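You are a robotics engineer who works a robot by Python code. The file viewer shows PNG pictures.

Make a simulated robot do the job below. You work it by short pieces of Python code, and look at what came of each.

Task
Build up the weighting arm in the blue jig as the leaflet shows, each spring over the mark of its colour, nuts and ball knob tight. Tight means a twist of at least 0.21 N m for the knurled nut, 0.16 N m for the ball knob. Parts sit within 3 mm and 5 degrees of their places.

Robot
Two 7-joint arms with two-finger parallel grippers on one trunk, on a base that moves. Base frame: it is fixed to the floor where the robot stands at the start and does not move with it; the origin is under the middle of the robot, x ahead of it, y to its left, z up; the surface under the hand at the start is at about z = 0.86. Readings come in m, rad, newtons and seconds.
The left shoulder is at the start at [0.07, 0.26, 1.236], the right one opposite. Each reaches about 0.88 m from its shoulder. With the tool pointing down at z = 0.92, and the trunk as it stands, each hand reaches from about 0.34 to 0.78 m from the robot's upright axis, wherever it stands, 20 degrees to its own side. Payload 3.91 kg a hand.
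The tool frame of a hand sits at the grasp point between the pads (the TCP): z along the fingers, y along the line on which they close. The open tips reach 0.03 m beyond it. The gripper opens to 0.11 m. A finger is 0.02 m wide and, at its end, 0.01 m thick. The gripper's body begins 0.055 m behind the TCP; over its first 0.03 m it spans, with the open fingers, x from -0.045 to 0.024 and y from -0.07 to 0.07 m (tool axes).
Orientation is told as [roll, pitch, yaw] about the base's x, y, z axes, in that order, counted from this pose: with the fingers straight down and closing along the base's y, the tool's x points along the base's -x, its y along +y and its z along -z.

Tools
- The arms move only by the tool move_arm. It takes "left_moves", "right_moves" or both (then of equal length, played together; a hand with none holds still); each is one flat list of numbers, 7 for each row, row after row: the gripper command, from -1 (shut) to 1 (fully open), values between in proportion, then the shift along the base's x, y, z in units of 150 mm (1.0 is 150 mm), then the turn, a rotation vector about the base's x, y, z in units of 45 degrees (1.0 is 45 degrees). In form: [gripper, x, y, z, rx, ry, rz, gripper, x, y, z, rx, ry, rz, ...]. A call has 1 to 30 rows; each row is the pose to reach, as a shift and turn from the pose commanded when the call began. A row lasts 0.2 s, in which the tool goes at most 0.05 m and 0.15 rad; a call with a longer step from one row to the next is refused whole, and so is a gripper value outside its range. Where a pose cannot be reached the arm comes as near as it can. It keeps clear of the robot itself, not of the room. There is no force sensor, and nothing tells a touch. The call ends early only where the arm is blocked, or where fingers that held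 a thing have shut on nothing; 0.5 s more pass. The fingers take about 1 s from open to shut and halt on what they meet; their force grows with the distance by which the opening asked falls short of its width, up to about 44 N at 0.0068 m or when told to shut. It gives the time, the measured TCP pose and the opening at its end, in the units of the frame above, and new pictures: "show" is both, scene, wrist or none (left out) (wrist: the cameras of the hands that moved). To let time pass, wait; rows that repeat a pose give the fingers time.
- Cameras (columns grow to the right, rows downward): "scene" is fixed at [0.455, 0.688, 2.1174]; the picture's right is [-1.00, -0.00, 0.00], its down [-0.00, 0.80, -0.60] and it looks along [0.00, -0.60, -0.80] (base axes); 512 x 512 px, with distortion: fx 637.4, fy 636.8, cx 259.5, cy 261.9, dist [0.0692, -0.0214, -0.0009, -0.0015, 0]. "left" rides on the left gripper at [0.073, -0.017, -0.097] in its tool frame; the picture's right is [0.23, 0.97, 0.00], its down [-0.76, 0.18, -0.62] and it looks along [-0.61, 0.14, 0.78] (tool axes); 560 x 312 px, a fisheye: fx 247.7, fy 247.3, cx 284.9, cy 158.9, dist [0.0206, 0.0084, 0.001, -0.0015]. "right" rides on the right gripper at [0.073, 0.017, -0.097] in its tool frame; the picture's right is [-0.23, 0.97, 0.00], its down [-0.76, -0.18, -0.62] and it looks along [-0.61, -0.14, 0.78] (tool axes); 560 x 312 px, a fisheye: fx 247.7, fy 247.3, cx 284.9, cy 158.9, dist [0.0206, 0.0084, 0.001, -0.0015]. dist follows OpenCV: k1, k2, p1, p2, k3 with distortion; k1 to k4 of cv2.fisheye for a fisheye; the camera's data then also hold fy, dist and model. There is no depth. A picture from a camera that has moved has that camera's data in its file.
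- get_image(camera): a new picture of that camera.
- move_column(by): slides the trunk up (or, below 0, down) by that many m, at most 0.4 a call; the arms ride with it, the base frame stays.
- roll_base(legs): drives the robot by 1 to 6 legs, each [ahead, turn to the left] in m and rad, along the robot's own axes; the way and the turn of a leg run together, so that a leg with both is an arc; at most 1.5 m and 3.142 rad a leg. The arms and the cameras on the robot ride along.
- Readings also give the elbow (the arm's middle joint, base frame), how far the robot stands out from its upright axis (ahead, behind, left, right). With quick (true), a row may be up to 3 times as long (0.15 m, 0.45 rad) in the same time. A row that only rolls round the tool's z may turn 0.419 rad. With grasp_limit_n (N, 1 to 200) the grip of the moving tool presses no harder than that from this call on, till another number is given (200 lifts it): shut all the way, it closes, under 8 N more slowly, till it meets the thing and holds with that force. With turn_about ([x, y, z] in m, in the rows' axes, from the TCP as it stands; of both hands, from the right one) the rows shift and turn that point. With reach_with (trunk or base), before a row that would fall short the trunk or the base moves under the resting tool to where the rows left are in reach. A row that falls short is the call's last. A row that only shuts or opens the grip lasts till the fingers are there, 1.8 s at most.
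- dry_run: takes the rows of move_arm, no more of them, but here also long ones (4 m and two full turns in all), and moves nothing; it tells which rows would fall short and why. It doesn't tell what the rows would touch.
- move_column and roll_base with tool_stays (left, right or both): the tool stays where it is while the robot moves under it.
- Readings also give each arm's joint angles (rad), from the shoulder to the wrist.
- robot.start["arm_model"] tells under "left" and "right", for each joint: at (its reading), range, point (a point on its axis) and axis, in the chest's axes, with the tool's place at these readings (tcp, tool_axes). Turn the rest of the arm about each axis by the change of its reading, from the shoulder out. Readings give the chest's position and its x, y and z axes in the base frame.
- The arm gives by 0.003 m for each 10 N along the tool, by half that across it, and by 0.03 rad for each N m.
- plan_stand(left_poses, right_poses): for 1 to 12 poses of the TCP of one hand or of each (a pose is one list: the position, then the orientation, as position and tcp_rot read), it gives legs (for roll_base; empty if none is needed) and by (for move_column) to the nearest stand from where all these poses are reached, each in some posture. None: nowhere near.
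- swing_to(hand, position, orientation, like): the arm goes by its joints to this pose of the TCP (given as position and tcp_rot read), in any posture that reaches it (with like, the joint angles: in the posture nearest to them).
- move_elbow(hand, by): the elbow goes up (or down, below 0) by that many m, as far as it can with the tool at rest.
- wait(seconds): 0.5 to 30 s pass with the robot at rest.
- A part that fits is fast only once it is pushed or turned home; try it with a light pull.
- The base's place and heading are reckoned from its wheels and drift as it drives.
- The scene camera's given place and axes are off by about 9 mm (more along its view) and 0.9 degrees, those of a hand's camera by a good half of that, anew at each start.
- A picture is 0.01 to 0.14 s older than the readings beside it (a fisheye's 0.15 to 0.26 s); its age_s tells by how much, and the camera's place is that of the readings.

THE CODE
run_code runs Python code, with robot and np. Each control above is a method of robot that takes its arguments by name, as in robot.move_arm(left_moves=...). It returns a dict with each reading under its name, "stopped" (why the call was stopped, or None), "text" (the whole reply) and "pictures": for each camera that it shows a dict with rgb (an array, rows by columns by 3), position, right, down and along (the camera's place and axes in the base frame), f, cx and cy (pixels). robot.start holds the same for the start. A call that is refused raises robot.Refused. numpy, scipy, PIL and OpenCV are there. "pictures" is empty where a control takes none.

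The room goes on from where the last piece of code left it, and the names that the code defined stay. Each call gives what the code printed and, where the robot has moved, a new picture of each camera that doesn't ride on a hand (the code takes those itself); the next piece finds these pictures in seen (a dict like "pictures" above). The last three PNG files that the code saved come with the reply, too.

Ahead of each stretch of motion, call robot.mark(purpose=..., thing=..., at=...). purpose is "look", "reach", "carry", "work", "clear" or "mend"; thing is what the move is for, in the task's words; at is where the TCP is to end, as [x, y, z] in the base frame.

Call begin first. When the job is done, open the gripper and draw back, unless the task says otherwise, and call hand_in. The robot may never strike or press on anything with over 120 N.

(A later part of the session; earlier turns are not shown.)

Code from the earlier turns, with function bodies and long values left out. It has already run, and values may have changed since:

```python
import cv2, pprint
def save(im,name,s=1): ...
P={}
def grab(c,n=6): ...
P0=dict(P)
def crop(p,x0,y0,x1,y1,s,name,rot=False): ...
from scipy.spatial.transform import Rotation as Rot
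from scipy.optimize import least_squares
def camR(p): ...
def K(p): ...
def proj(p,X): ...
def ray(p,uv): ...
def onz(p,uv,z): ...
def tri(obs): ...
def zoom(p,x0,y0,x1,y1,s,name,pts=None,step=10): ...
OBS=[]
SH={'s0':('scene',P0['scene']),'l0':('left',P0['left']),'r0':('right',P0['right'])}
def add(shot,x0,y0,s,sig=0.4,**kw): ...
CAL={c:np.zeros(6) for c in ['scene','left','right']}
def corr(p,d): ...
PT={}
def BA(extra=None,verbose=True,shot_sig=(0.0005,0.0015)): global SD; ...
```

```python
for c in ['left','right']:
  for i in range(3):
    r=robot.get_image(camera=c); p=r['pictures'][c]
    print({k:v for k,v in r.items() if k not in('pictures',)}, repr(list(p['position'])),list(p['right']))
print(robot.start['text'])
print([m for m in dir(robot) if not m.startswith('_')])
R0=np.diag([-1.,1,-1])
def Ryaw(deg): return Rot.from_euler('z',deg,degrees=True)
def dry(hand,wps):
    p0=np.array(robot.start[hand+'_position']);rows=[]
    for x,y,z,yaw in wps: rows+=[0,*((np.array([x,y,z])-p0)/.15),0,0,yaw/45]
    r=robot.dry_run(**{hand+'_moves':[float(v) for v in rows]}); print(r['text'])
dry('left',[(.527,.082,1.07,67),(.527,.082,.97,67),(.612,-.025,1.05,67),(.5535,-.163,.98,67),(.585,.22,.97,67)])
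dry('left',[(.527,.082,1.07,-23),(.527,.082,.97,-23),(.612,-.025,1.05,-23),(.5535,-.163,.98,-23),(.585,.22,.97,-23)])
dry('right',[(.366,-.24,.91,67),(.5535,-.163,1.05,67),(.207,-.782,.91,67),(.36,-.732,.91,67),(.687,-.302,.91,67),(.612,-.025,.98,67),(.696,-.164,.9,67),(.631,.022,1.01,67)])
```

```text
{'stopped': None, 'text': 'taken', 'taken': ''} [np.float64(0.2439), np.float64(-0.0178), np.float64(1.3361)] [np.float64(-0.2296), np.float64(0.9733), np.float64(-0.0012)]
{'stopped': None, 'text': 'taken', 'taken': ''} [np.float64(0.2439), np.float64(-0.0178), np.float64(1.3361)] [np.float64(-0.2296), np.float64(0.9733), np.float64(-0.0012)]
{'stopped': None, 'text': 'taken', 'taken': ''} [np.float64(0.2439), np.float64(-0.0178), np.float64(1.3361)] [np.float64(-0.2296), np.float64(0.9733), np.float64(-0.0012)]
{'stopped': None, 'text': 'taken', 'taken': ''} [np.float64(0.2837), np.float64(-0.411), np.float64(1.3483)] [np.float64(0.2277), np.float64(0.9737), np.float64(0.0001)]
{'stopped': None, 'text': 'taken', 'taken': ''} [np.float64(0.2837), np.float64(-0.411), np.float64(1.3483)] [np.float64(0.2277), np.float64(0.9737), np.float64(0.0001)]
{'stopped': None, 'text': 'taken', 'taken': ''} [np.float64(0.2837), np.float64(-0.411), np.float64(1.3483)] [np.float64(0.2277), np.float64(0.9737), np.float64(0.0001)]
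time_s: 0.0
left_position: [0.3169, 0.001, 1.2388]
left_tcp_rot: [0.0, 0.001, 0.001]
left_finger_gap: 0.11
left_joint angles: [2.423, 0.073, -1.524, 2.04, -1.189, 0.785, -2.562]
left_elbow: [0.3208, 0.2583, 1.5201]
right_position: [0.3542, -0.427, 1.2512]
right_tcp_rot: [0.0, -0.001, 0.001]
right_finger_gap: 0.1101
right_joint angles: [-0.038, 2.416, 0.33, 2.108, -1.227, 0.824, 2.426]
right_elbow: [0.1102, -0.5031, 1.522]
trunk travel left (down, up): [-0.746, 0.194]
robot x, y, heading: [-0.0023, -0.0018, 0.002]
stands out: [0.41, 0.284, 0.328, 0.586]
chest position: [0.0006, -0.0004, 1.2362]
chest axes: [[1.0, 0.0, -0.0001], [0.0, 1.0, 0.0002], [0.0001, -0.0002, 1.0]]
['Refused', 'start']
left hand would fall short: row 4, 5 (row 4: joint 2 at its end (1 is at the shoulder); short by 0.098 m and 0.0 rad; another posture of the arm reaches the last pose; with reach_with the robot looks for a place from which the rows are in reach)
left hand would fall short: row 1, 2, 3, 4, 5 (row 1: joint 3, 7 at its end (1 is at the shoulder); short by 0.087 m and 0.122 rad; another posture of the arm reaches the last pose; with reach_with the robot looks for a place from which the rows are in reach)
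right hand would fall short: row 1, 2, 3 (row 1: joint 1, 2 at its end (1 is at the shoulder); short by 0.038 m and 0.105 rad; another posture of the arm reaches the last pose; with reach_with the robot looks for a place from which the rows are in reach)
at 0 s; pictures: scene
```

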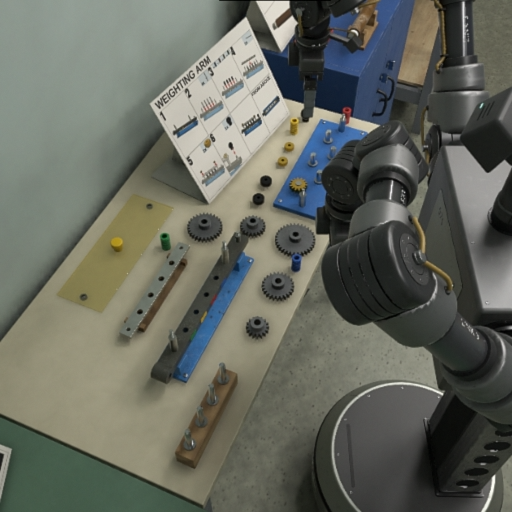

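```python
AM=robot.start['arm_model']
def fk(h,q,chest=np.array([0,0,1.2362]),full=False):
    m=AM[h];R=np.eye(3);t=np.zeros(3);pts=[];axs=[]
    for i in range(7):
        a=np.array(m['axis'][i]);a=a/np.linalg.norm(a);p=np.array(m['point'][i])
        pts.append(R@p+t+chest);axs.append(R@a)
        th=q[i]-m['at'][i];Kx=np.array([[0,-a[2],a[1]],[a[2],0,-a[0]],[-a[1],a[0],0]])
        Ri=np.eye(3)+np.sin(th)*Kx+(1-np.cos(th))*Kx@Kx
        t=R@(p-Ri@p)+t;R=R@Ri
    X=R@np.array(m['tcp'])+t+chest;T=R@np.array(m['tool_axes']).T
    return (X,T,np.array(pts),np.array(axs)) if full else (X,T)
def ik(h,X,T,q0,chest=np.array([0,0,1.2362]),w=0.02):
    rg=np.array(AM[h]['range']);mid=rg.mean(1);hw=(rg[:,1]-rg[:,0])/2
    def f(q):
        x,t=fk(h,q,chest);return np.r_[(x-X)*10,Rot.from_matrix(t@T.T).as_rotvec()*3,w*((q-mid)/hw)**3]
    r=least_squares(f,np.clip(q0,rg[:,0]+1e-3,rg[:,1]-1e-3),bounds=(rg[:,0],rg[:,1]),max_nfev=150)
    return r.x,np.linalg.norm(r.fun[:6])
def Tyaw(d): return Ryaw(d).as_matrix()@R0
rng=np.random.default_rng(0)
def sols(h,X,yaw,n=14):
    rg=np.array(AM[h]['range']);out=[]
    for i in range(n):
        q0=np.array(AM[h]['at']) if i==0 else rng.uniform(rg[:,0],rg[:,1])
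        q,e=ik(h,np.array(X),Tyaw(yaw),q0)
        if e<2e-3 and not any(np.abs(q-o).max()<.3 for o in out): out.append(q);print('  ',i,np.round(q,2),'elbow',np.round(fk(h,q,full=True)[2][3],2))
for h,X,y in [('left',(.527,.082,.97),67),('left',(.5535,-.163,.98),67),('right',(.366,-.24,.91),67),('right',(.207,-.782,.91),67),('right',(.612,-.025,.98),67),('right',(.585,.22,.97),67)]:
    print(h,X,y);sols(h,X,y)
```

```text
left (0.527, 0.082, 0.97) 67
   0 [ 1.87  0.12 -2.09  1.65 -1.07  0.26 -2.03] elbow [0.44 0.28 1.33]
left (0.5535, -0.163, 0.98) 67
right (0.366, -0.24, 0.91) 67
   5 [ 1.76  0.58 -2.15  2.36 -1.12 -0.21  2.09] elbow [ 0.4  -0.45  1.28]
right (0.207, -0.782, 0.91) 67
   0 [ 0.06  1.87 -1.    1.41 -0.67  0.43  0.28] elbow [ 0.08 -0.63  1.32]
   2 [1.98 0.94 2.   1.38 0.85 0.37 1.14] elbow [ 0.26 -0.58  1.3 ]
right (0.612, -0.025, 0.98) 67
   3 [ 1.81 -0.13 -2.15  1.05 -1.14  0.5   1.62] elbow [ 0.44 -0.18  1.31]
right (0.585, 0.22, 0.97) 67
at 0 s; pictures: none, as the robot has not moved
```

```python
def ikf(h,X,T,q0,chest=np.array([0,0,1.2362]),it=80,kn=0.15):
    rg=np.array(AM[h]['range']);mid=rg.mean(1);hw=(rg[:,1]-rg[:,0])/2;q=np.array(q0,float)
    for i in range(it):
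        x,t,pts,axs=fk(h,q,chest,True)
        e=np.r_[X-x,.3*Rot.from_matrix(T@t.T).as_rotvec()]
        J=np.r_[np.cross(axs,x-pts).T,.3*axs.T]
        Ji=J.T@np.linalg.inv(J@J.T+(1e-5+.05*e@e)*np.eye(6))
        g=-((q-mid)/hw)**5; g[6]=0
        dq=Ji@e+((np.eye(7)-Ji@J)@g*kn if i<it-8 else 0)
        dq*=min(1,.4/ (np.abs(dq).max()+1e-9));q=q+dq;q[:6]=np.clip(q[:6],rg[:6,0],rg[:6,1]);q[6]=(q[6]+np.pi)%(2*np.pi)-np.pi
    return q,np.linalg.norm(e)
def sols(h,X,yaw,n=25,chest=np.array([0,0,1.2362])):
    rg=np.array(AM[h]['range']);out=[]
    for i in range(n):
        q0=np.array(AM[h]['at']) if i==0 else rng.uniform(rg[:,0],rg[:,1])
        q,e=ikf(h,np.array(X),Tyaw(yaw),q0,chest,kn=.5)
        if e<1e-3 and not any(np.abs(q-o).max()<.5 for o in out): out.append(q);print('  ',i,np.round(q,2),'elbow',np.round(fk(h,q,chest,full=True)[2][3],2),'margin',np.minimum(q-rg[:,0],rg[:,1]-q)[:6].min().round(2))
for h,X,y in [('left',(.527,.082,.97),67),('left',(.5535,-.163,.98),67),('right',(.366,-.24,.91),67),('right',(.207,-.782,.91),67),('right',(.36,-.732,.91),67),('right',(.612,-.025,.98),67),('right',(.696,-.164,.91),67)]:
    print(h,X,y);sols(h,X,y)
a=np.radians(67)
try:
  r=robot.plan_stand(left_poses=[[.527,.082,.97,0,0,a],[.585,.22,.97,0,0,a],[.5535,-.163,.98,0,0,a],[.5535,-.163,1.08,0,0,a]],
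   right_poses=[[.366,-.24,.91,0,0,a],[.207,-.782,.91,0,0,a],[.36,-.732,.91,0,0,a],[.687,-.302,.91,0,0,a],[.696,-.164,.9,0,0,a],[.631,.022,1.01,0,0,a],[.631,.022,1.07,0,0,a]])
  print(r['text'])
except Exception as e: print(e)
```

```text
left (0.527, 0.082, 0.97) 67
   0 [ 1.82  0.15 -2.    1.63 -1.16  0.23 -2.06] elbow [0.44 0.29 1.32] margin 0.3
left (0.5535, -0.163, 0.98) 67
right (0.366, -0.24, 0.91) 67
   2 [ 1.7   0.61 -2.05  2.37 -1.21 -0.21  2.09] elbow [ 0.39 -0.45  1.26] margin 0.15
right (0.207, -0.782, 0.91) 67
   0 [ 0.08  1.86 -1.01  1.41 -0.69  0.42  0.27] elbow [ 0.08 -0.63  1.32] margin 0.7
   3 [1.91 0.92 1.98 1.36 0.94 0.33 1.19] elbow [ 0.27 -0.58  1.29] margin 0.53
right (0.36, -0.732, 0.91) 67
   0 [-0.8   1.97 -0.1   1.33 -0.7   0.47  0.53] elbow [ 0.19 -0.61  1.31] margin 0.35
   1 [ 1.46  1.43 -1.69  1.14 -1.36  0.08  0.12] elbow [ 0.15 -0.63  1.22] margin 0.11
   2 [1.74 0.65 2.03 1.24 1.08 0.3  1.61] elbow [ 0.35 -0.51  1.27] margin 0.39
right (0.612, -0.025, 0.98) 67
   8 [ 1.78 -0.12 -2.08  1.01 -1.22  0.45  1.57] elbow [ 0.44 -0.19  1.3 ] margin 0.25
right (0.696, -0.164, 0.91) 67
   2 [ 1.59 -0.1  -2.46  0.51 -1.04  0.76  1.22] elbow [ 0.44 -0.2   1.22] margin 0.1
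   3 [ 1.57 -0.19  2.44  0.44  1.1   0.76  3.1 ] elbow [ 0.45 -0.21  1.21] margin 0.12
   4 [ 1.01 -0.14 -0.28  0.77  0.67 -1.83 -1.55] elbow [ 0.4  -0.2   1.06] margin 0.17
   11 [ 1.22 -0.03 -0.04  0.34 -1.14 -1.54  0.02] elbow [ 0.44 -0.25  1.14] margin 0.3
   18 [ 0.98 -0.13  0.07  0.83 -0.49 -1.84 -0.63] elbow [ 0.4  -0.21  1.05] margin 0.16
legs: [[0.0, -0.464], [0.1677, 0.0], [0.0, 0.464]]
by: 0.1
at 0 s; pictures: scene
```

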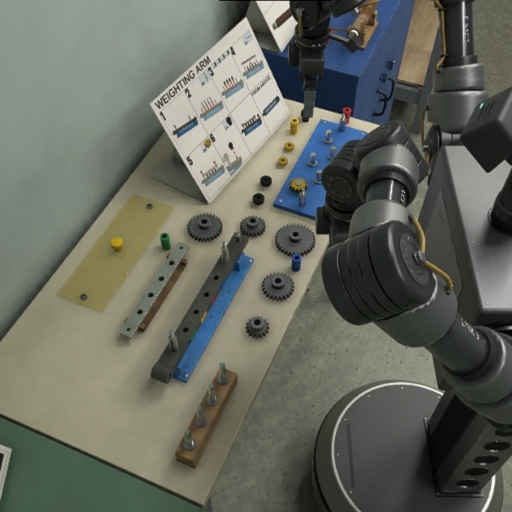

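```python
S=corr(P0['scene'],CAL['scene'])
print('edge',onz(S,[(204,503),(327,240),(0,413)],.865))
TG={'left':[(.527,.082,.97),(.585,.22,.97),(.5535,-.163,.98),(.5535,-.163,1.08),(.527,.082,1.08)],
 'right':[(.366,-.24,.91),(.366,-.24,1.03),(.207,-.782,.91),(.36,-.732,.91),(.687,-.302,.91),(.696,-.164,.9),(.696,-.164,1.05),(.631,.022,1.0),(.631,.022,1.06),(.32,-.78,.9)]}
QB={'left':np.array([1.82,.15,-2,1.5,-1.16,.23,-2]),'right':np.array([1.7,.4,-2.05,1.5,-1.2,.2,1.5])}
def stand(d,th,dz,pr=False):
    b=np.array([d*np.cos(th/2),d*np.sin(th/2),0]);Rb=Rot.from_euler('z',th).as_matrix();ms=[]
    for h in TG:
        rg=np.array(AM[h]['range']).copy(); rg[3,0]=.4
        for X in TG[h]:
            q,e=ikf(h,Rb.T@(np.array(X)-b),Rb.T@Tyaw(67),QB[h],np.array([0,0,1.2362+dz]),it=40,kn=.5)
            m=np.minimum(q-rg[:,0],rg[:,1]-q)[:6].min()-e*10;ms.append(m)
            if pr: print(h,X,np.round(q,2),round(m,2))
    return np.round(ms,2)
res=[]
for d in [0,.03,.06]:
  for th in [0,-.08,-.16,-.24]:
    for dz in [0,.05,.1]:
        m=stand(d,th,dz);res.append((m.min(),d,th,dz,m))
res.sort(key=lambda r:-r[0])
for r in res[:10]: print(r)
```

```text
edge [[ 0.5537  0.3186  0.865 ]
 [ 0.2846 -0.3257  0.865 ]
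 [ 0.982   0.1403  0.865 ]]
(np.float64(-0.09), 0.06, -0.08, 0.1, array([ 0.3 ,  0.28, -0.04,  0.02,  0.31,  0.24, -0.09,  0.73,  0.37,
        0.26,  0.07,  0.23,  0.06,  0.08,  0.42]))
(np.float64(-0.19), 0.03, -0.08, 0, array([ 0.31,  0.25, -0.17, -0.19,  0.3 ,  0.12,  0.  ,  0.41,  0.12,
        0.21,  0.14,  0.18, -0.05, -0.08,  0.14]))
(np.float64(-0.25), 0.03, -0.08, 0.05, array([ 0.3 ,  0.26, -0.25, -0.15,  0.31,  0.21,  0.03,  0.48,  0.24,
        0.13,  0.06,  0.26, -0.13, -0.05,  0.27]))
(np.float64(-0.38), 0.06, -0.08, 0.05, array([ 0.31,  0.26,  0.01,  0.02,  0.32,  0.12, -0.38,  0.6 ,  0.25,
        0.24,  0.24,  0.23,  0.08,  0.08,  0.3 ]))
(np.float64(-0.45), 0.06, -0.16, 0, array([ 0.3 ,  0.22,  0.14,  0.14,  0.3 ,  0.09, -0.12,  0.28,  0.13,
        0.22,  0.19,  0.22, -0.45, -0.45,  0.14]))
(np.float64(-0.51), 0.06, -0.08, 0, array([ 0.31,  0.25,  0.02,  0.02,  0.32,  0.01, -0.51,  0.54,  0.1 ,
        0.23,  0.23,  0.23,  0.08,  0.08,  0.14]))
(np.float64(-0.53), 0.06, -0.16, 0.05, array([ 0.3 ,  0.24,  0.13,  0.14,  0.3 ,  0.19,  0.  ,  0.4 ,  0.24,
        0.23,  0.1 ,  0.23, -0.53, -0.45,  0.26]))
(np.float64(-0.71), 0.03, -0.08, 0.1, array([ 0.3 ,  0.28, -0.42, -0.17,  0.31,  0.27,  0.09,  0.61,  0.35,
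        0.03, -0.71,  0.22, -0.32, -0.11,  0.38]))
(np.float64(-0.71), 0.06, -0.16, 0.1, array([ 0.3 ,  0.26,  0.13,  0.14,  0.3 ,  0.27,  0.06,  0.53,  0.33,
        0.07, -0.31,  0.22, -0.71, -0.51,  0.37]))
(np.float64(-0.76), 0.06, 0, 0.05, array([ 0.31,  0.28, -0.75, -0.62,  0.33,  0.05, -0.76,  0.76,  0.32,
        0.26,  0.25,  0.23,  0.23,  0.23,  0.4 ]))
at 0 s; pictures: none, as the robot has not moved
```

```python
TG['left']=[(.527,.082,.97),(.585,.22,.97),(.5535,-.163,.98),(.5535,-.163,1.08),(.573,-.117,.98)]
TG['right']=[(.366,-.24,.91),(.40,-.23,1.0),(.207,-.782,.91),(.36,-.732,.91),(.687,-.302,.91),(.696,-.164,.91),(.696,-.164,1.05),(.631,.022,1.0),(.631,.022,1.06),(.32,-.78,.9),(.527,.082,.97),(.375,-.66,.9),(.375,-.66,1.05)]
for a in [(0,0,0),(0,0,.04),(0,-.25,0),(.03,0,0.04),(.04,0,0.05),(.04,-.22,0.05),(.05,-.2,0.07),(.05,0,.07),(.07,-.1,.1)]: print(a,stand(*a))
```

```text
(0, 0, 0) [ 0.3   0.25 -1.29 -1.18 -0.68  0.15  0.18  0.52  0.11  0.17  0.1   0.06
  0.06  0.05  0.14  0.11  0.13 -1.05]
(0, 0, 0.04) [ 0.3   0.26 -1.39 -1.21 -0.77  0.22  0.21  0.56  0.22  0.09  0.    0.13
  0.05  0.06  0.26  0.11  0.24 -0.74]
(0, -0.25, 0) [ 0.27  0.2   0.22  0.2   0.27  0.3   0.32  0.12  0.17 -1.78 -2.06 -1.85
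 -1.57 -1.5   0.17 -1.53  0.2   0.04]
(0.03, 0, 0.04) [ 0.31  0.27 -1.05 -0.91 -0.29  0.12  0.1   0.67  0.24  0.23  0.23  0.21
  0.16  0.16  0.29  0.14  0.26 -1.16]
(0.04, 0, 0.05) [ 0.31  0.27 -0.96 -0.81 -0.16  0.11  0.07  0.73  0.28  0.24  0.23  0.22
  0.18  0.19  0.34  0.14  0.3  -1.01]
(0.04, -0.22, 0.05) [ 0.29  0.23  0.21  0.22  0.28  0.29  0.3   0.27  0.24 -0.32 -1.2  -0.46
 -1.4  -1.27  0.25 -1.04  0.25  0.04]
(0.05, -0.2, 0.07) [ 0.29  0.24  0.19  0.2   0.28  0.28  0.26  0.36  0.27  0.06 -0.81  0.08
 -1.16 -1.02  0.29 -0.84  0.28  0.04]
(0.05, 0, 0.07) [ 0.31  0.28 -0.9  -0.72 -0.08  0.13  0.06  0.81  0.36  0.26  0.24  0.23
  0.2   0.21  0.43  0.14  0.38 -0.54]
(0.07, -0.1, 0.1) [ 0.3   0.27  0.04  0.06  0.17  0.23  0.14  0.72  0.37  0.26  0.13  0.24
  0.05  0.07  0.42  0.01  0.38 -0.09]
at 0 s; pictures: none, as the robot has not moved
```

```python
robot.mark(purpose='reach',thing='first plunger (stand facing the jig)',at=[0.35,-0.07,1.239])
r=robot.roll_base(legs=[[0.04,-0.22]]);print(r['text']);LAST=r
def dry(hand,wps):
    p0=np.array(LAST[hand+'_position']);y0=np.degrees(LAST[hand+'_tcp_rot'][2]);rows=[]
    for x,y,z,yaw in wps: rows+=[0,*((np.array([x,y,z])-p0)/.15),0,0,(yaw-y0)/45]
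    r=robot.dry_run(**{hand+'_moves':[float(v) for v in rows]}); print(r['text'])
dry('left',[(.527,.082,1.07,67),(.527,.082,.97,67),(.612,-.025,1.05,67),(.5535,-.163,1.06,67),(.5535,-.163,.98,67),(.585,.22,1.05,67),(.585,.22,.97,67)])
L=grab('left');R=grab('right');save(L['rgb'],'a.png',2);save(R['rgb'],'b.png',2)
print(L['position'],R['position'])
```

```text
time_s: 1.8
left_position: [0.349, -0.0695, 1.2373]
left_tcp_rot: [0.0, 0.001, -0.213]
left_finger_gap: 0.11
left_joint angles: [2.421, 0.072, -1.524, 2.04, -1.189, 0.785, -2.562]
left_elbow: [0.4046, 0.1784, 1.5214]
right_position: [0.2952, -0.4979, 1.2507]
right_tcp_rot: [0.0, 0.0, -0.214]
right_finger_gap: 0.1101
right_joint angles: [-0.037, 2.416, 0.328, 2.108, -1.227, 0.824, 2.424]
right_elbow: [0.0407, -0.5196, 1.5235]
trunk travel left (down, up): [-0.746, 0.194]
robot x, y, heading: [0.0378, -0.0053, -0.216]
stands out: [0.409, 0.284, 0.328, 0.586]
chest position: [0.0396, -0.0049, 1.2354]
chest axes: [[0.9771, -0.2129, 0.0004], [0.2129, 0.9771, -0.0002], [-0.0003, 0.0003, 1.0]]
every row is in reach
[ 0.2749 -0.0726  1.3356] [ 0.228  -0.466   1.3486]
at 2 s; pictures: scene, a.png, b.png
```

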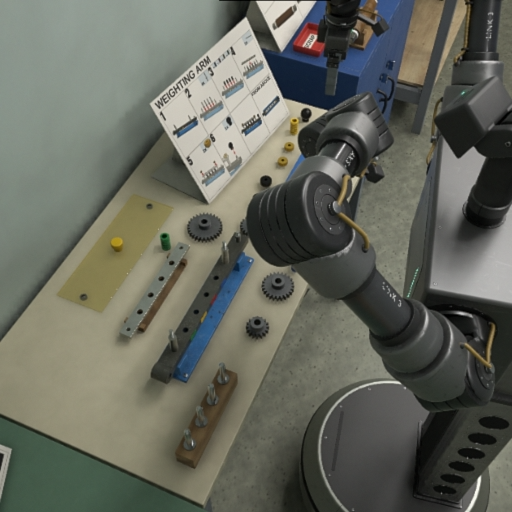

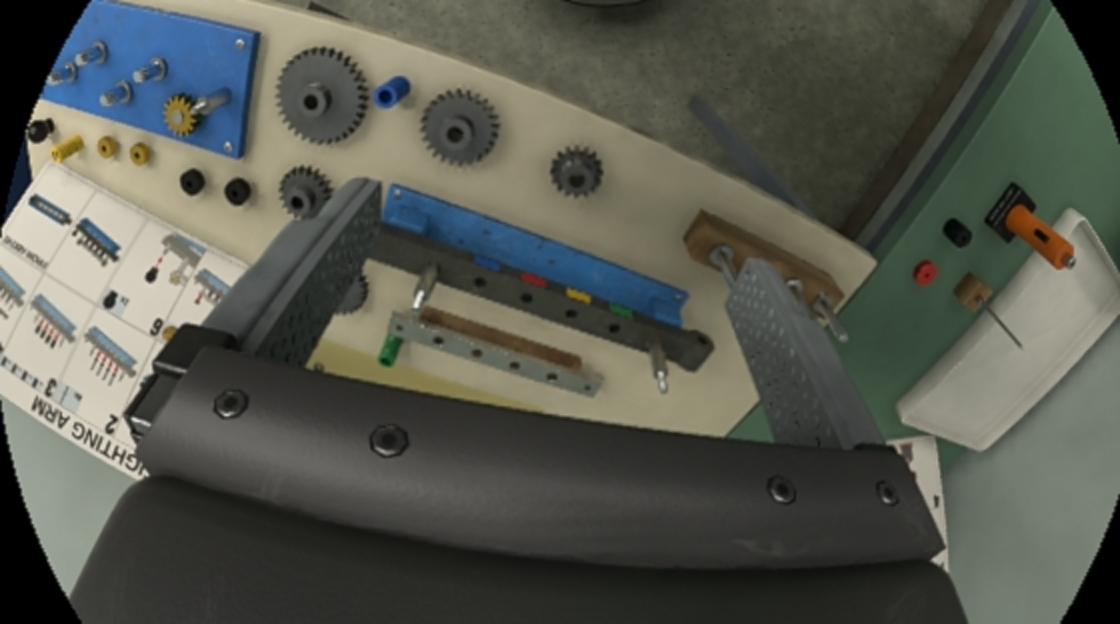

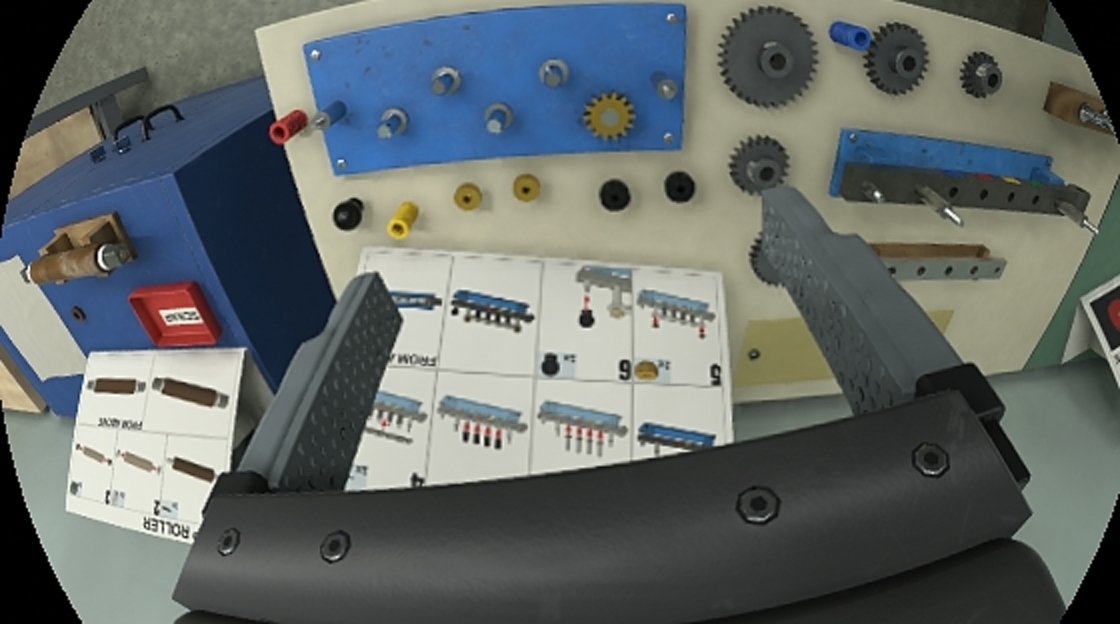

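```python
SH['l1']=('left',L);SH['r1']=('right',R)
def cam(s): c,p=SH[s]; return corr(p,CAL[c]+SD.get(s,0))
zoom(L,10,10,230,200,6,'a.png');zoom(L,220,60,440,210,6,'b.png');crop(R,180,115,380,250,7,'c.png',True)
```

```text
at 2 s; pictures: a.png, b.png, c.png
```

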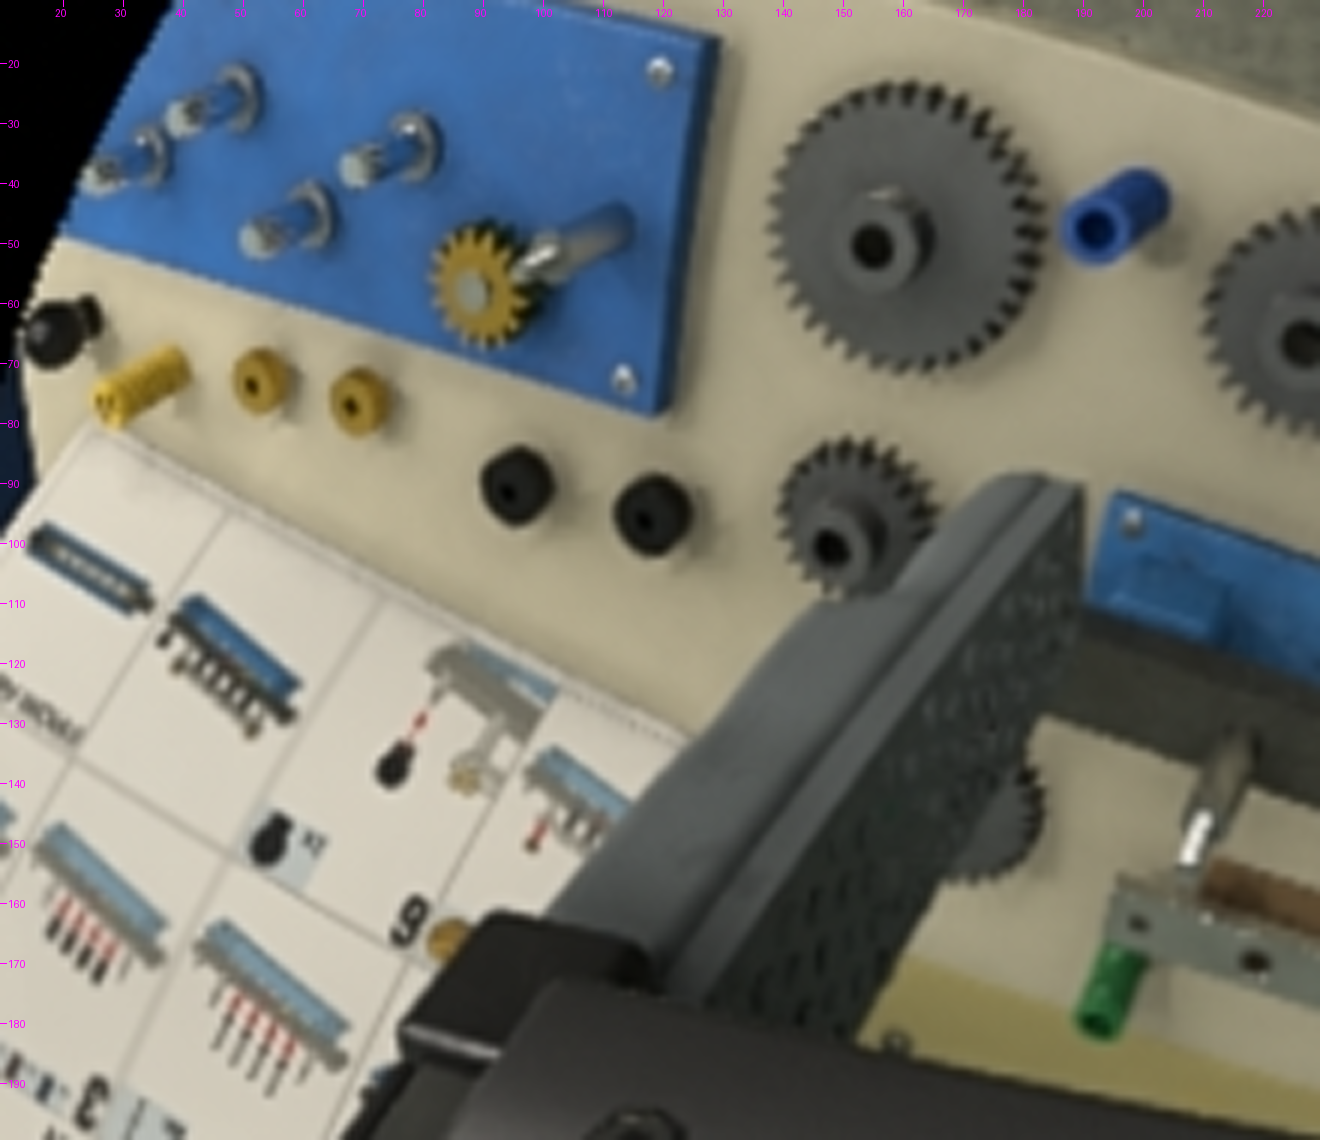

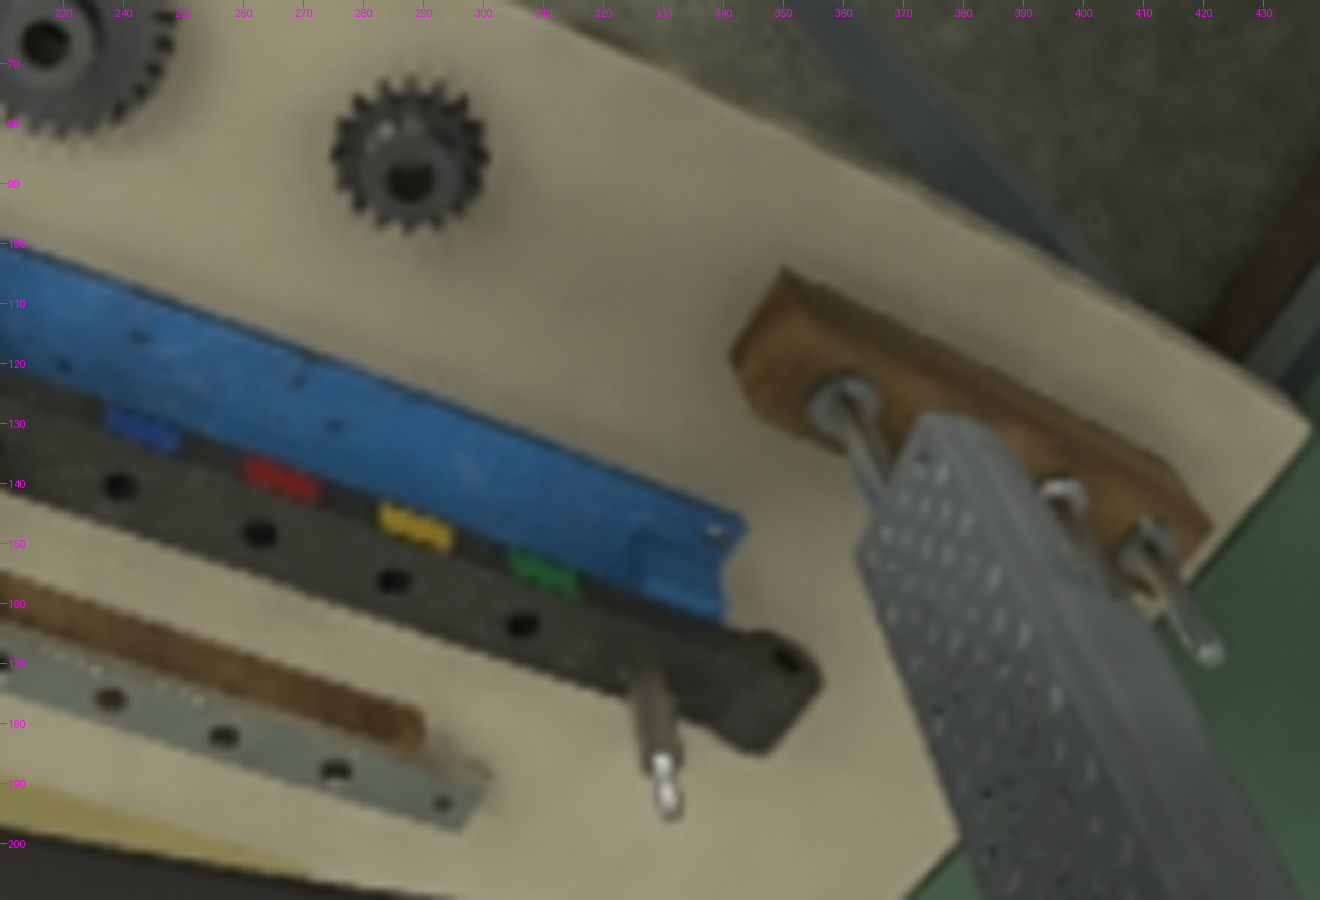

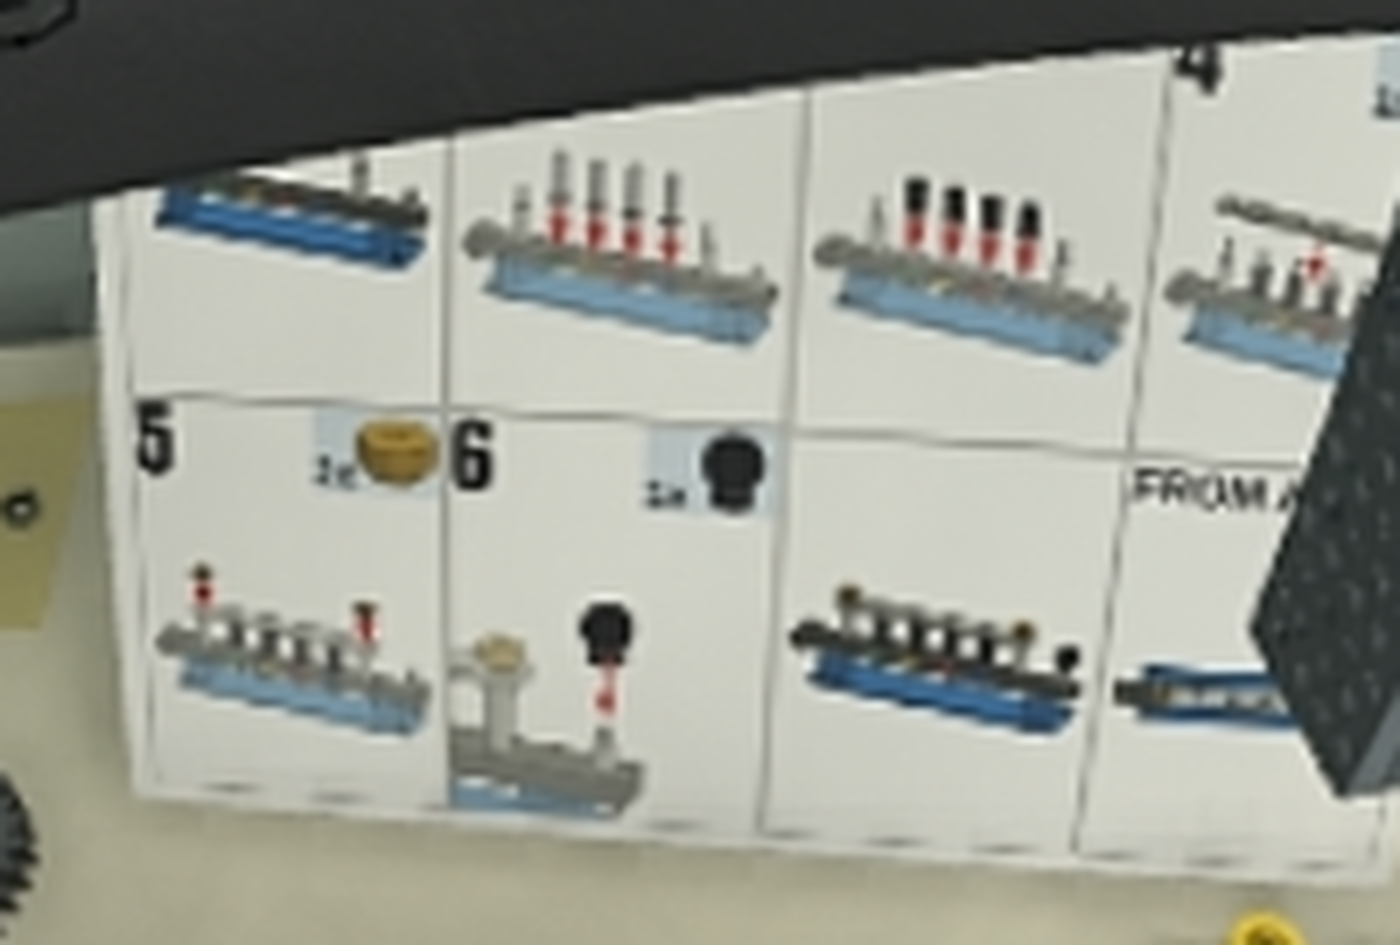

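```python
zoom(R,125,0,355,130,6,'a.png');zoom(R,350,0,560,150,6,'b.png')
```

```text
at 2 s; pictures: a.png, b.png
```

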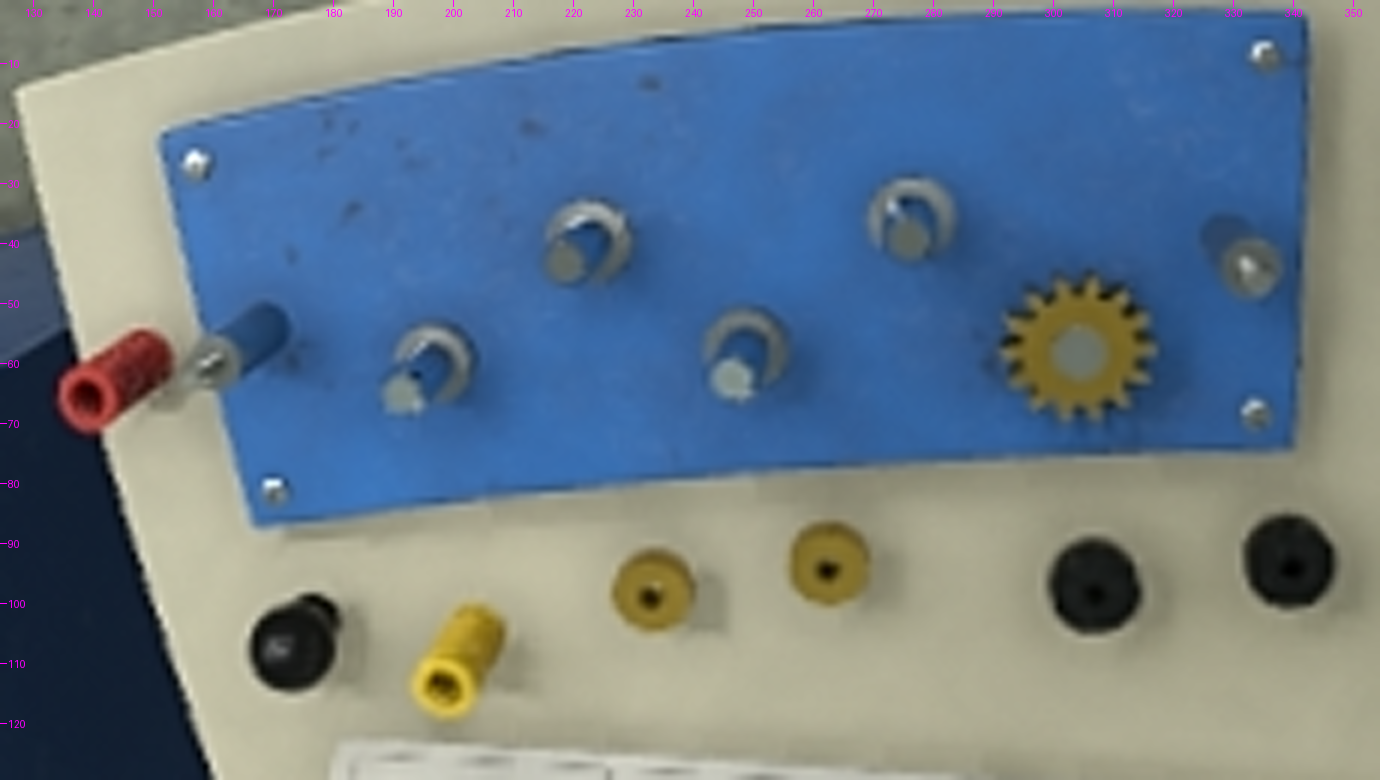

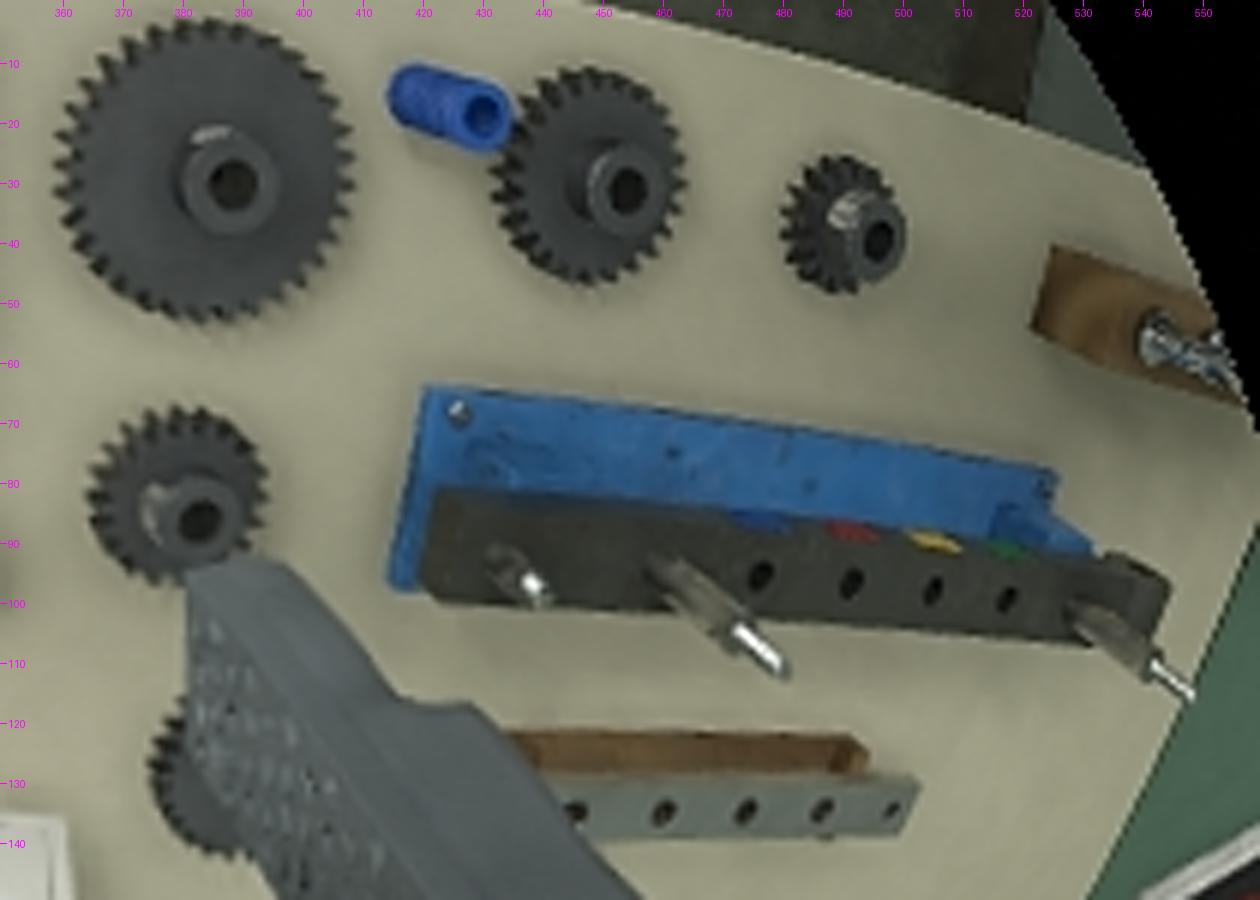

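```python
add('l1',10,10,6,gB=(873,246),sB=(1094,229),gM=(831,547),jR=(1132,522),k1=(507,491),k2=(645,519),nA=(251,385),nB=(351,405),sY=(106,404),bg=(473,290),psN=(623,379),ps2=(659,72),b0=(1138,922),b1=(1255,962),sG=(1098,1022),ball=(53,334))
add('l1',220,60,6,g3=(44,44),gS=(410,181),hB=(120,486),hR=(260,534),hY=(393,581),hG=(522,625),jL=(715,532),b2=(110,699),b3=(224,736),b4=(335,770),b5=(442,803))
add('l1',220,60,6,sig=.8,stL=(669,811),p4=(1208,654),c1=(843,406),c4=(1150,547))
add('r1',125,0,6,sR=(87,397),sY=(444,685),nA=(651,597),nB=(828,570),k1=(1094,592),k2=(1292,567),psF=(274,490),psN=(1256,412),ps2=(1265,54),bg=(1080,352),ball=(293,647))
add('r1',350,0,6,gB=(234,184),sB=(483,116),g3=(628,189),gS=(879,239),gM=(199,521),jR=(459,412),hB=(761,575),hR=(852,583),hY=(933,590),hG=(1006,598),b1=(575,811),b2=(664,812),b3=(746,811),b4=(822,810),b5=(891,809))
add('r1',350,0,6,sig=.8,stR=(781,668),stK=(542,595),stL=(1195,696))
OBS[:]=[o for o in OBS if not(o[0]=='r0' and o[1]=='stR')]
BA(shot_sig=(.0012,.002))
CMD={};GRIP={'left':.11,'right':.11};LOG=[]
for h in ['left','right']:
    Rb=Rot.from_euler('z',-.2142)
    CMD[h]=[Rb.apply(AM[h]['tcp'])+np.array([.039,-.0045,1.2357]),np.degrees(-.2142)]
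print(CMD)
def g2c(g): return float(np.clip(g/.055-1,-1,1))
def plan(h,wps,vmax=.04,wmax=8.0,blend=.03,acc=2.0):
    # wps: list of (xyz, yaw_deg, gap). Smooth path with rounded corners; returns rows of x,y,z,yaw,gap
    Q=[np.r_[CMD[h][0],CMD[h][1],GRIP[h]]]
    for w in wps:
        Q.append(np.r_[w[0],w[1] if len(w)>1 and w[1] is not None else Q[-1][3],w[2] if len(w)>2 else Q[-1][4]])
    D=[Q[0]]
    for i in range(1,len(Q)-1):
        a,b,c=Q[i-1],Q[i],Q[i+1];la=np.linalg.norm(a[:3]-b[:3])+1e-9;lc=np.linalg.norm(c[:3]-b[:3])+1e-9
        bl=blend[i-1] if np.ndim(blend) else blend
        A=b+(a-b)*min(bl/la,.5);C=b+(c-b)*min(bl/lc,.5)
        for t in np.linspace(0,1,12): D.append((1-t)**2*A+2*t*(1-t)*b+t*t*C)
    D.append(Q[-1]);D=np.array(D);d=np.diff(D,axis=0)
    s=np.r_[0,np.cumsum(np.maximum(np.linalg.norm(d[:,:3],axis=1)/vmax,np.abs(d[:,3])/wmax)+1e-9)]
    n=int(np.ceil(s[-1]+acc)) if s[-1]>acc else max(1,int(np.ceil(2*np.sqrt(s[-1]*acc))))
    t=np.linspace(0,n,n*20+1);ta=min(acc,n/2);v=np.minimum(1,np.minimum(t,n-t)/ta);u=np.r_[0,np.cumsum((v[1:]+v[:-1])/2)];u=u[20::20]/u[-1]*s[-1]
    return np.stack([np.interp(u,s,D[:,k]) for k in range(5)],1)
def torows(h,W):
    rows=[]
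    for w in W: rows+=[g2c(w[4]),*((w[:3]-CMD[h][0])/.15),0,0,(w[3]-CMD[h][1])/45]
    return [float(v) for v in rows]
def play(Ws,quiet=False,**kw):
    global LAST
    n=max(len(W) for W in Ws.values())
    Ws={h:np.r_[W,np.repeat(W[-1:],n-len(W),0)] for h,W in Ws.items()}
    r=robot.move_arm(**{h+'_moves':torows(h,W) for h,W in Ws.items()},**kw);LAST=r
    for h,W in Ws.items():
        CMD[h]=[W[-1,:3].copy(),W[-1,3]];GRIP[h]=W[-1,4]
        e=np.array(r[h+'_position'])-CMD[h][0];LOG.append((h,CMD[h][0].copy(),CMD[h][1],{k:v for k,v in r.items() if k not in('pictures','text')}))
        if not quiet: print(h,'t',r['time_s'],'cmd',CMD[h][0],round(CMD[h][1],1),'err mm',np.round(e*1000,1),'rot',np.round(np.degrees(r[h+'_tcp_rot']),2),'gap',r[h+'_finger_gap'],'q',r[h+'_joint angles'],'chest z',r['chest position'][2])
    if r['stopped']: print('STOPPED',r['stopped']);print(r['text']);raise RuntimeError('stopped')
    return r
def go(h,wps,vmax=.04,wmax=8.0,blend=.03,acc=2.0,**kw): return play({h:plan(h,wps,vmax,wmax,blend,acc)},**kw)
def check(h,wps,**k):
    W=plan(h,wps,**k);t=robot.dry_run(**{h+'_moves':torows(h,W)})['text'];print(len(W),t);return 'every row is in reach' in t
def grip(h,g,**kw): return play({h:np.array([np.r_[CMD[h][0],CMD[h][1],g]])},**kw)
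NS=[2];SC={}
def shot(h,n=6):
    s=h[0]+str(NS[0]);NS[0]+=1;SH[s]=(h,grab(h,n));SC[s]=(CMD[h][0].copy(),CMD[h][1],{k:v for k,v in LAST.items() if k not in('pictures','text')}) if h in CMD else None;print('shot',s);return s
tgt=np.r_[PT['p1'][:2],1.05]
robot.mark(purpose='reach',thing='first plunger',at=[*map(float,tgt[:2]),0.965])
if check('left',[(tgt,67,.05)]):
    go('left',[(tgt,67,.05)]);s=shot('left');save(SH[s][1]['rgb'],'a.png',2.5)
```

```text
cost 21.36320371969658 186
scene [ 0.0017 -0.0012  0.0075  0.0036  0.0002 -0.01  ] [0.0047 0.0048 0.0089 0.0039 0.0039 0.0047]
left [ 0.0011  0.0034  0.0003  0.005  -0.0029 -0.0021] [0.0025 0.0027 0.0037 0.0042 0.0038 0.0035]
right [-0.0003 -0.      0.0053 -0.0043  0.0018  0.0052] [0.0028 0.0027 0.004  0.0043 0.0038 0.0037]
hB [ 0.5543 -0.1615  0.9288] [4.2653 2.9467 5.1336]
hR [ 0.5737 -0.1153  0.9286] [4.3631 3.0316 5.1374]
hY [ 0.5932 -0.0695  0.9283] [4.4693 3.1492 5.1498]
hG [ 0.6127 -0.0234  0.9278] [4.5846 3.3015 5.1705]
b0 [ 0.6471 -0.2771  0.8905] [4.8786 3.2096 5.5561]
b1 [ 0.6666 -0.2308  0.8904] [4.96   3.1869 5.5084]
b2 [ 0.6861 -0.1847  0.8899] [5.0718 3.2327 5.5352]
b3 [ 0.7057 -0.1386  0.8897] [5.1792 3.2999 5.5366]
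b4 [ 0.7247 -0.0924  0.8901] [5.2905 3.4012 5.5414]
b5 [ 0.7443 -0.0463  0.8893] [5.4141 3.5384 5.5625]
jR [ 0.4799 -0.2533  0.8741] [4.0714 2.9545 5.4961]
jL [0.6105 0.0565 0.8732] [4.7283 3.6738 5.5412]
gS [ 0.459  -0.0664  0.8924] [3.9462 3.0593 5.3029]
sG [ 0.688  -0.3     0.9067] [5.0904 3.2878 5.5088]
yk [ 0.8036 -0.2912  0.8935] [5.8235 3.5735 5.7521]
stR [ 0.5352 -0.2065  1.0014] [4.2581 3.1435 5.0005]
stL [0.6314 0.0231 1.0016] [4.6733 3.5187 4.9307]
stK [ 0.5091 -0.2712  0.9555] [4.2005 3.0935 5.2885]
p1 [0.5274 0.0828 0.9724] [4.29   3.6441 5.2233]
p2 [0.5465 0.1285 0.9722] [4.3899 3.8682 5.2115]
p3 [0.5658 0.1749 0.9723] [4.4991 4.1145 5.224 ]
p4 [0.5853 0.2202 0.9734] [4.5894 4.3328 5.0856]
c1 [0.528  0.0833 0.9103] [4.3915 3.7013 5.5188]
c2 [0.5473 0.1291 0.91  ] [4.5277 3.9815 5.6711]
c3 [0.5665 0.176  0.9111] [4.6383 4.2245 5.6703]
c4 [0.5855 0.2218 0.9106] [4.7391 4.4481 5.5338]
sY [ 0.3626 -0.7267  0.9075] [4.1366 5.5602 6.6135]
sR [ 0.2107 -0.7751  0.9064] [4.0237 7.4935 8.537 ]
nA [ 0.3774 -0.6555  0.8799] [4.1013 4.7789 6.4474]
nB [ 0.3965 -0.5961  0.8792] [4.0634 4.2495 6.1305]
k1 [ 0.4423 -0.5182  0.8832] [4.116  3.7477 5.8545]
k2 [ 0.4616 -0.4531  0.8826] [4.1162 3.4341 5.7093]
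gM [ 0.4747 -0.3646  0.8932] [4.0639 3.1106 5.4886]
gB [ 0.3681 -0.3217  0.8937] [3.6538 2.9294 5.4126]
sB [ 0.3678 -0.2384  0.9073] [3.5943 2.8001 5.2364]
g3 [ 0.4119 -0.1804  0.8927] [3.7544 2.8534 5.3043]
psN [ 0.4051 -0.4449  0.8811] [3.893  3.359  5.7055]
psF [ 0.2759 -0.7519  0.8808] [3.998  6.5386 7.9293]
bg [ 0.3573 -0.488   0.9014] [3.7472 3.5056 5.688 ]
g4 [ 0.5958 -0.3603  0.8929] [4.7996 3.2976 5.7569]
ps2 [ 0.2986 -0.3996  0.8812] [3.5916 3.1687 5.7491]
ball [ 0.3273 -0.7799  0.8884] [4.2303 6.5814 7.3226]
{'left': [array([ 0.3486, -0.0705,  1.2385]), np.float64(-12.272755971702233)], 'right': [array([ 0.2957, -0.4979,  1.2512]), np.float64(-12.272755971702233)]}
12 every row is in reach
left t 4.7 cmd [0.5274 0.0828 1.05  ] 67.0 err mm [ 0.4  0.7 -1.1] rot [ 0.    0.   67.04] gap 0.0512 q [2.039, 0.478, -1.97, 2.089, -1.215, 0.274, -1.751] chest z 1.2364
shot l2
at 5 s; pictures: scene, a.png
```

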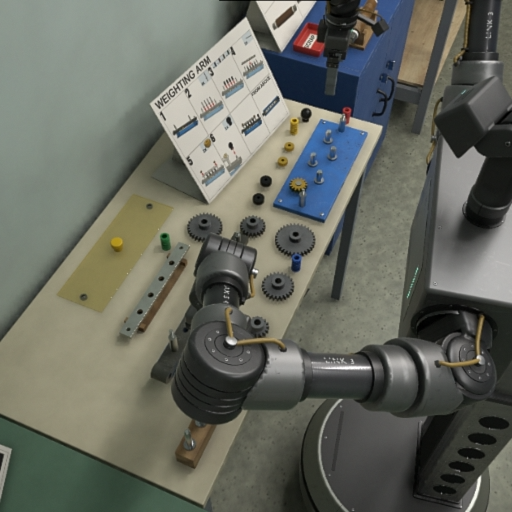

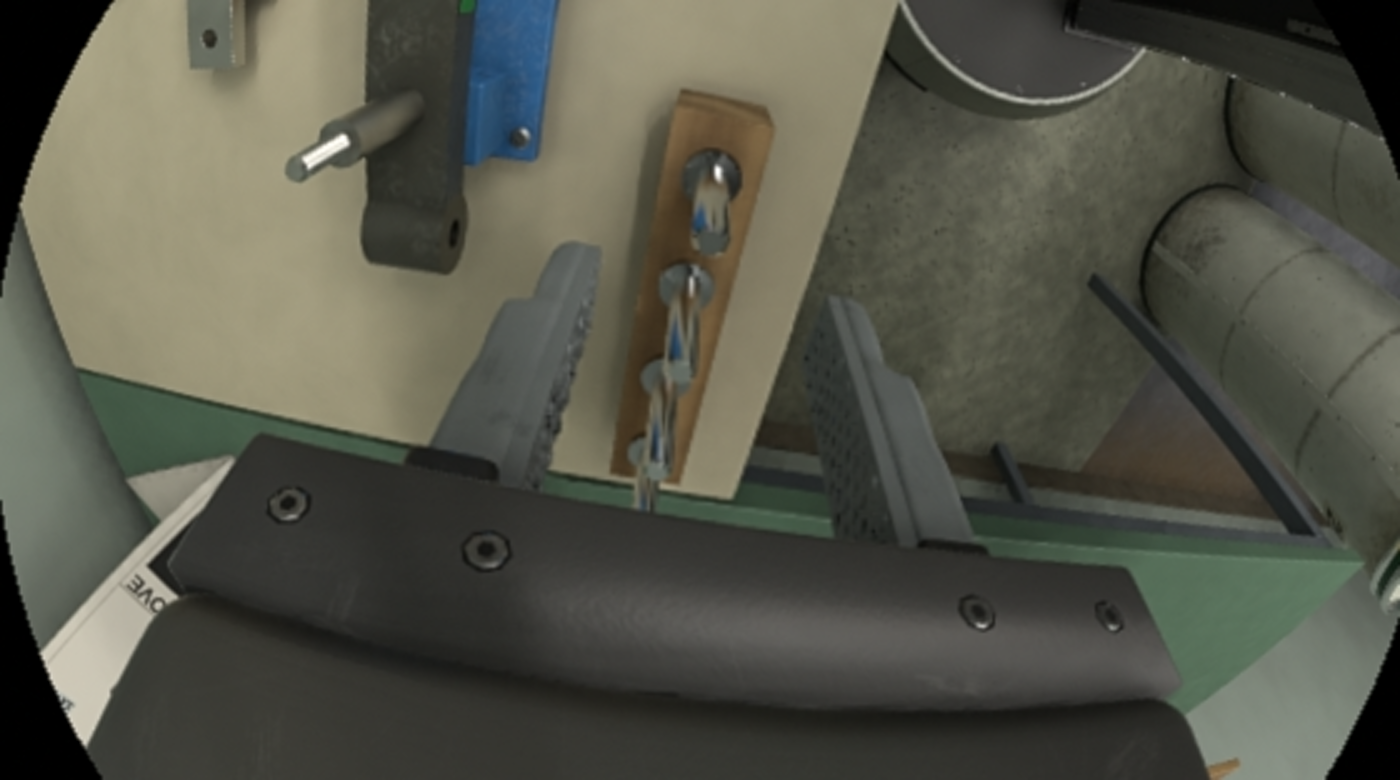

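```python
c=cam('l2');zoom(c,200,30,380,200,7,'a.png',proj(c,[PT[k] for k in['p1','p2','p3','c1','c2','c3','c4']]))
zoom(c,65,0,235,120,7,'b.png',proj(c,[PT[k] for k in['stL','jL','b5']]))
a=SH['l0'][1];
im=np.hstack([cv2.resize(a['rgb'][80:190,130:210],None,fx=8,fy=8,interpolation=cv2.INTER_CUBIC),cv2.resize(a['rgb'][120:230,350:430],None,fx=8,fy=8,interpolation=cv2.INTER_CUBIC)]);save(np.clip(im*1.5,0,255).astype(np.uint8),'c.png')
```

```text
at 5 s; pictures: a.png, b.png, c.png
```

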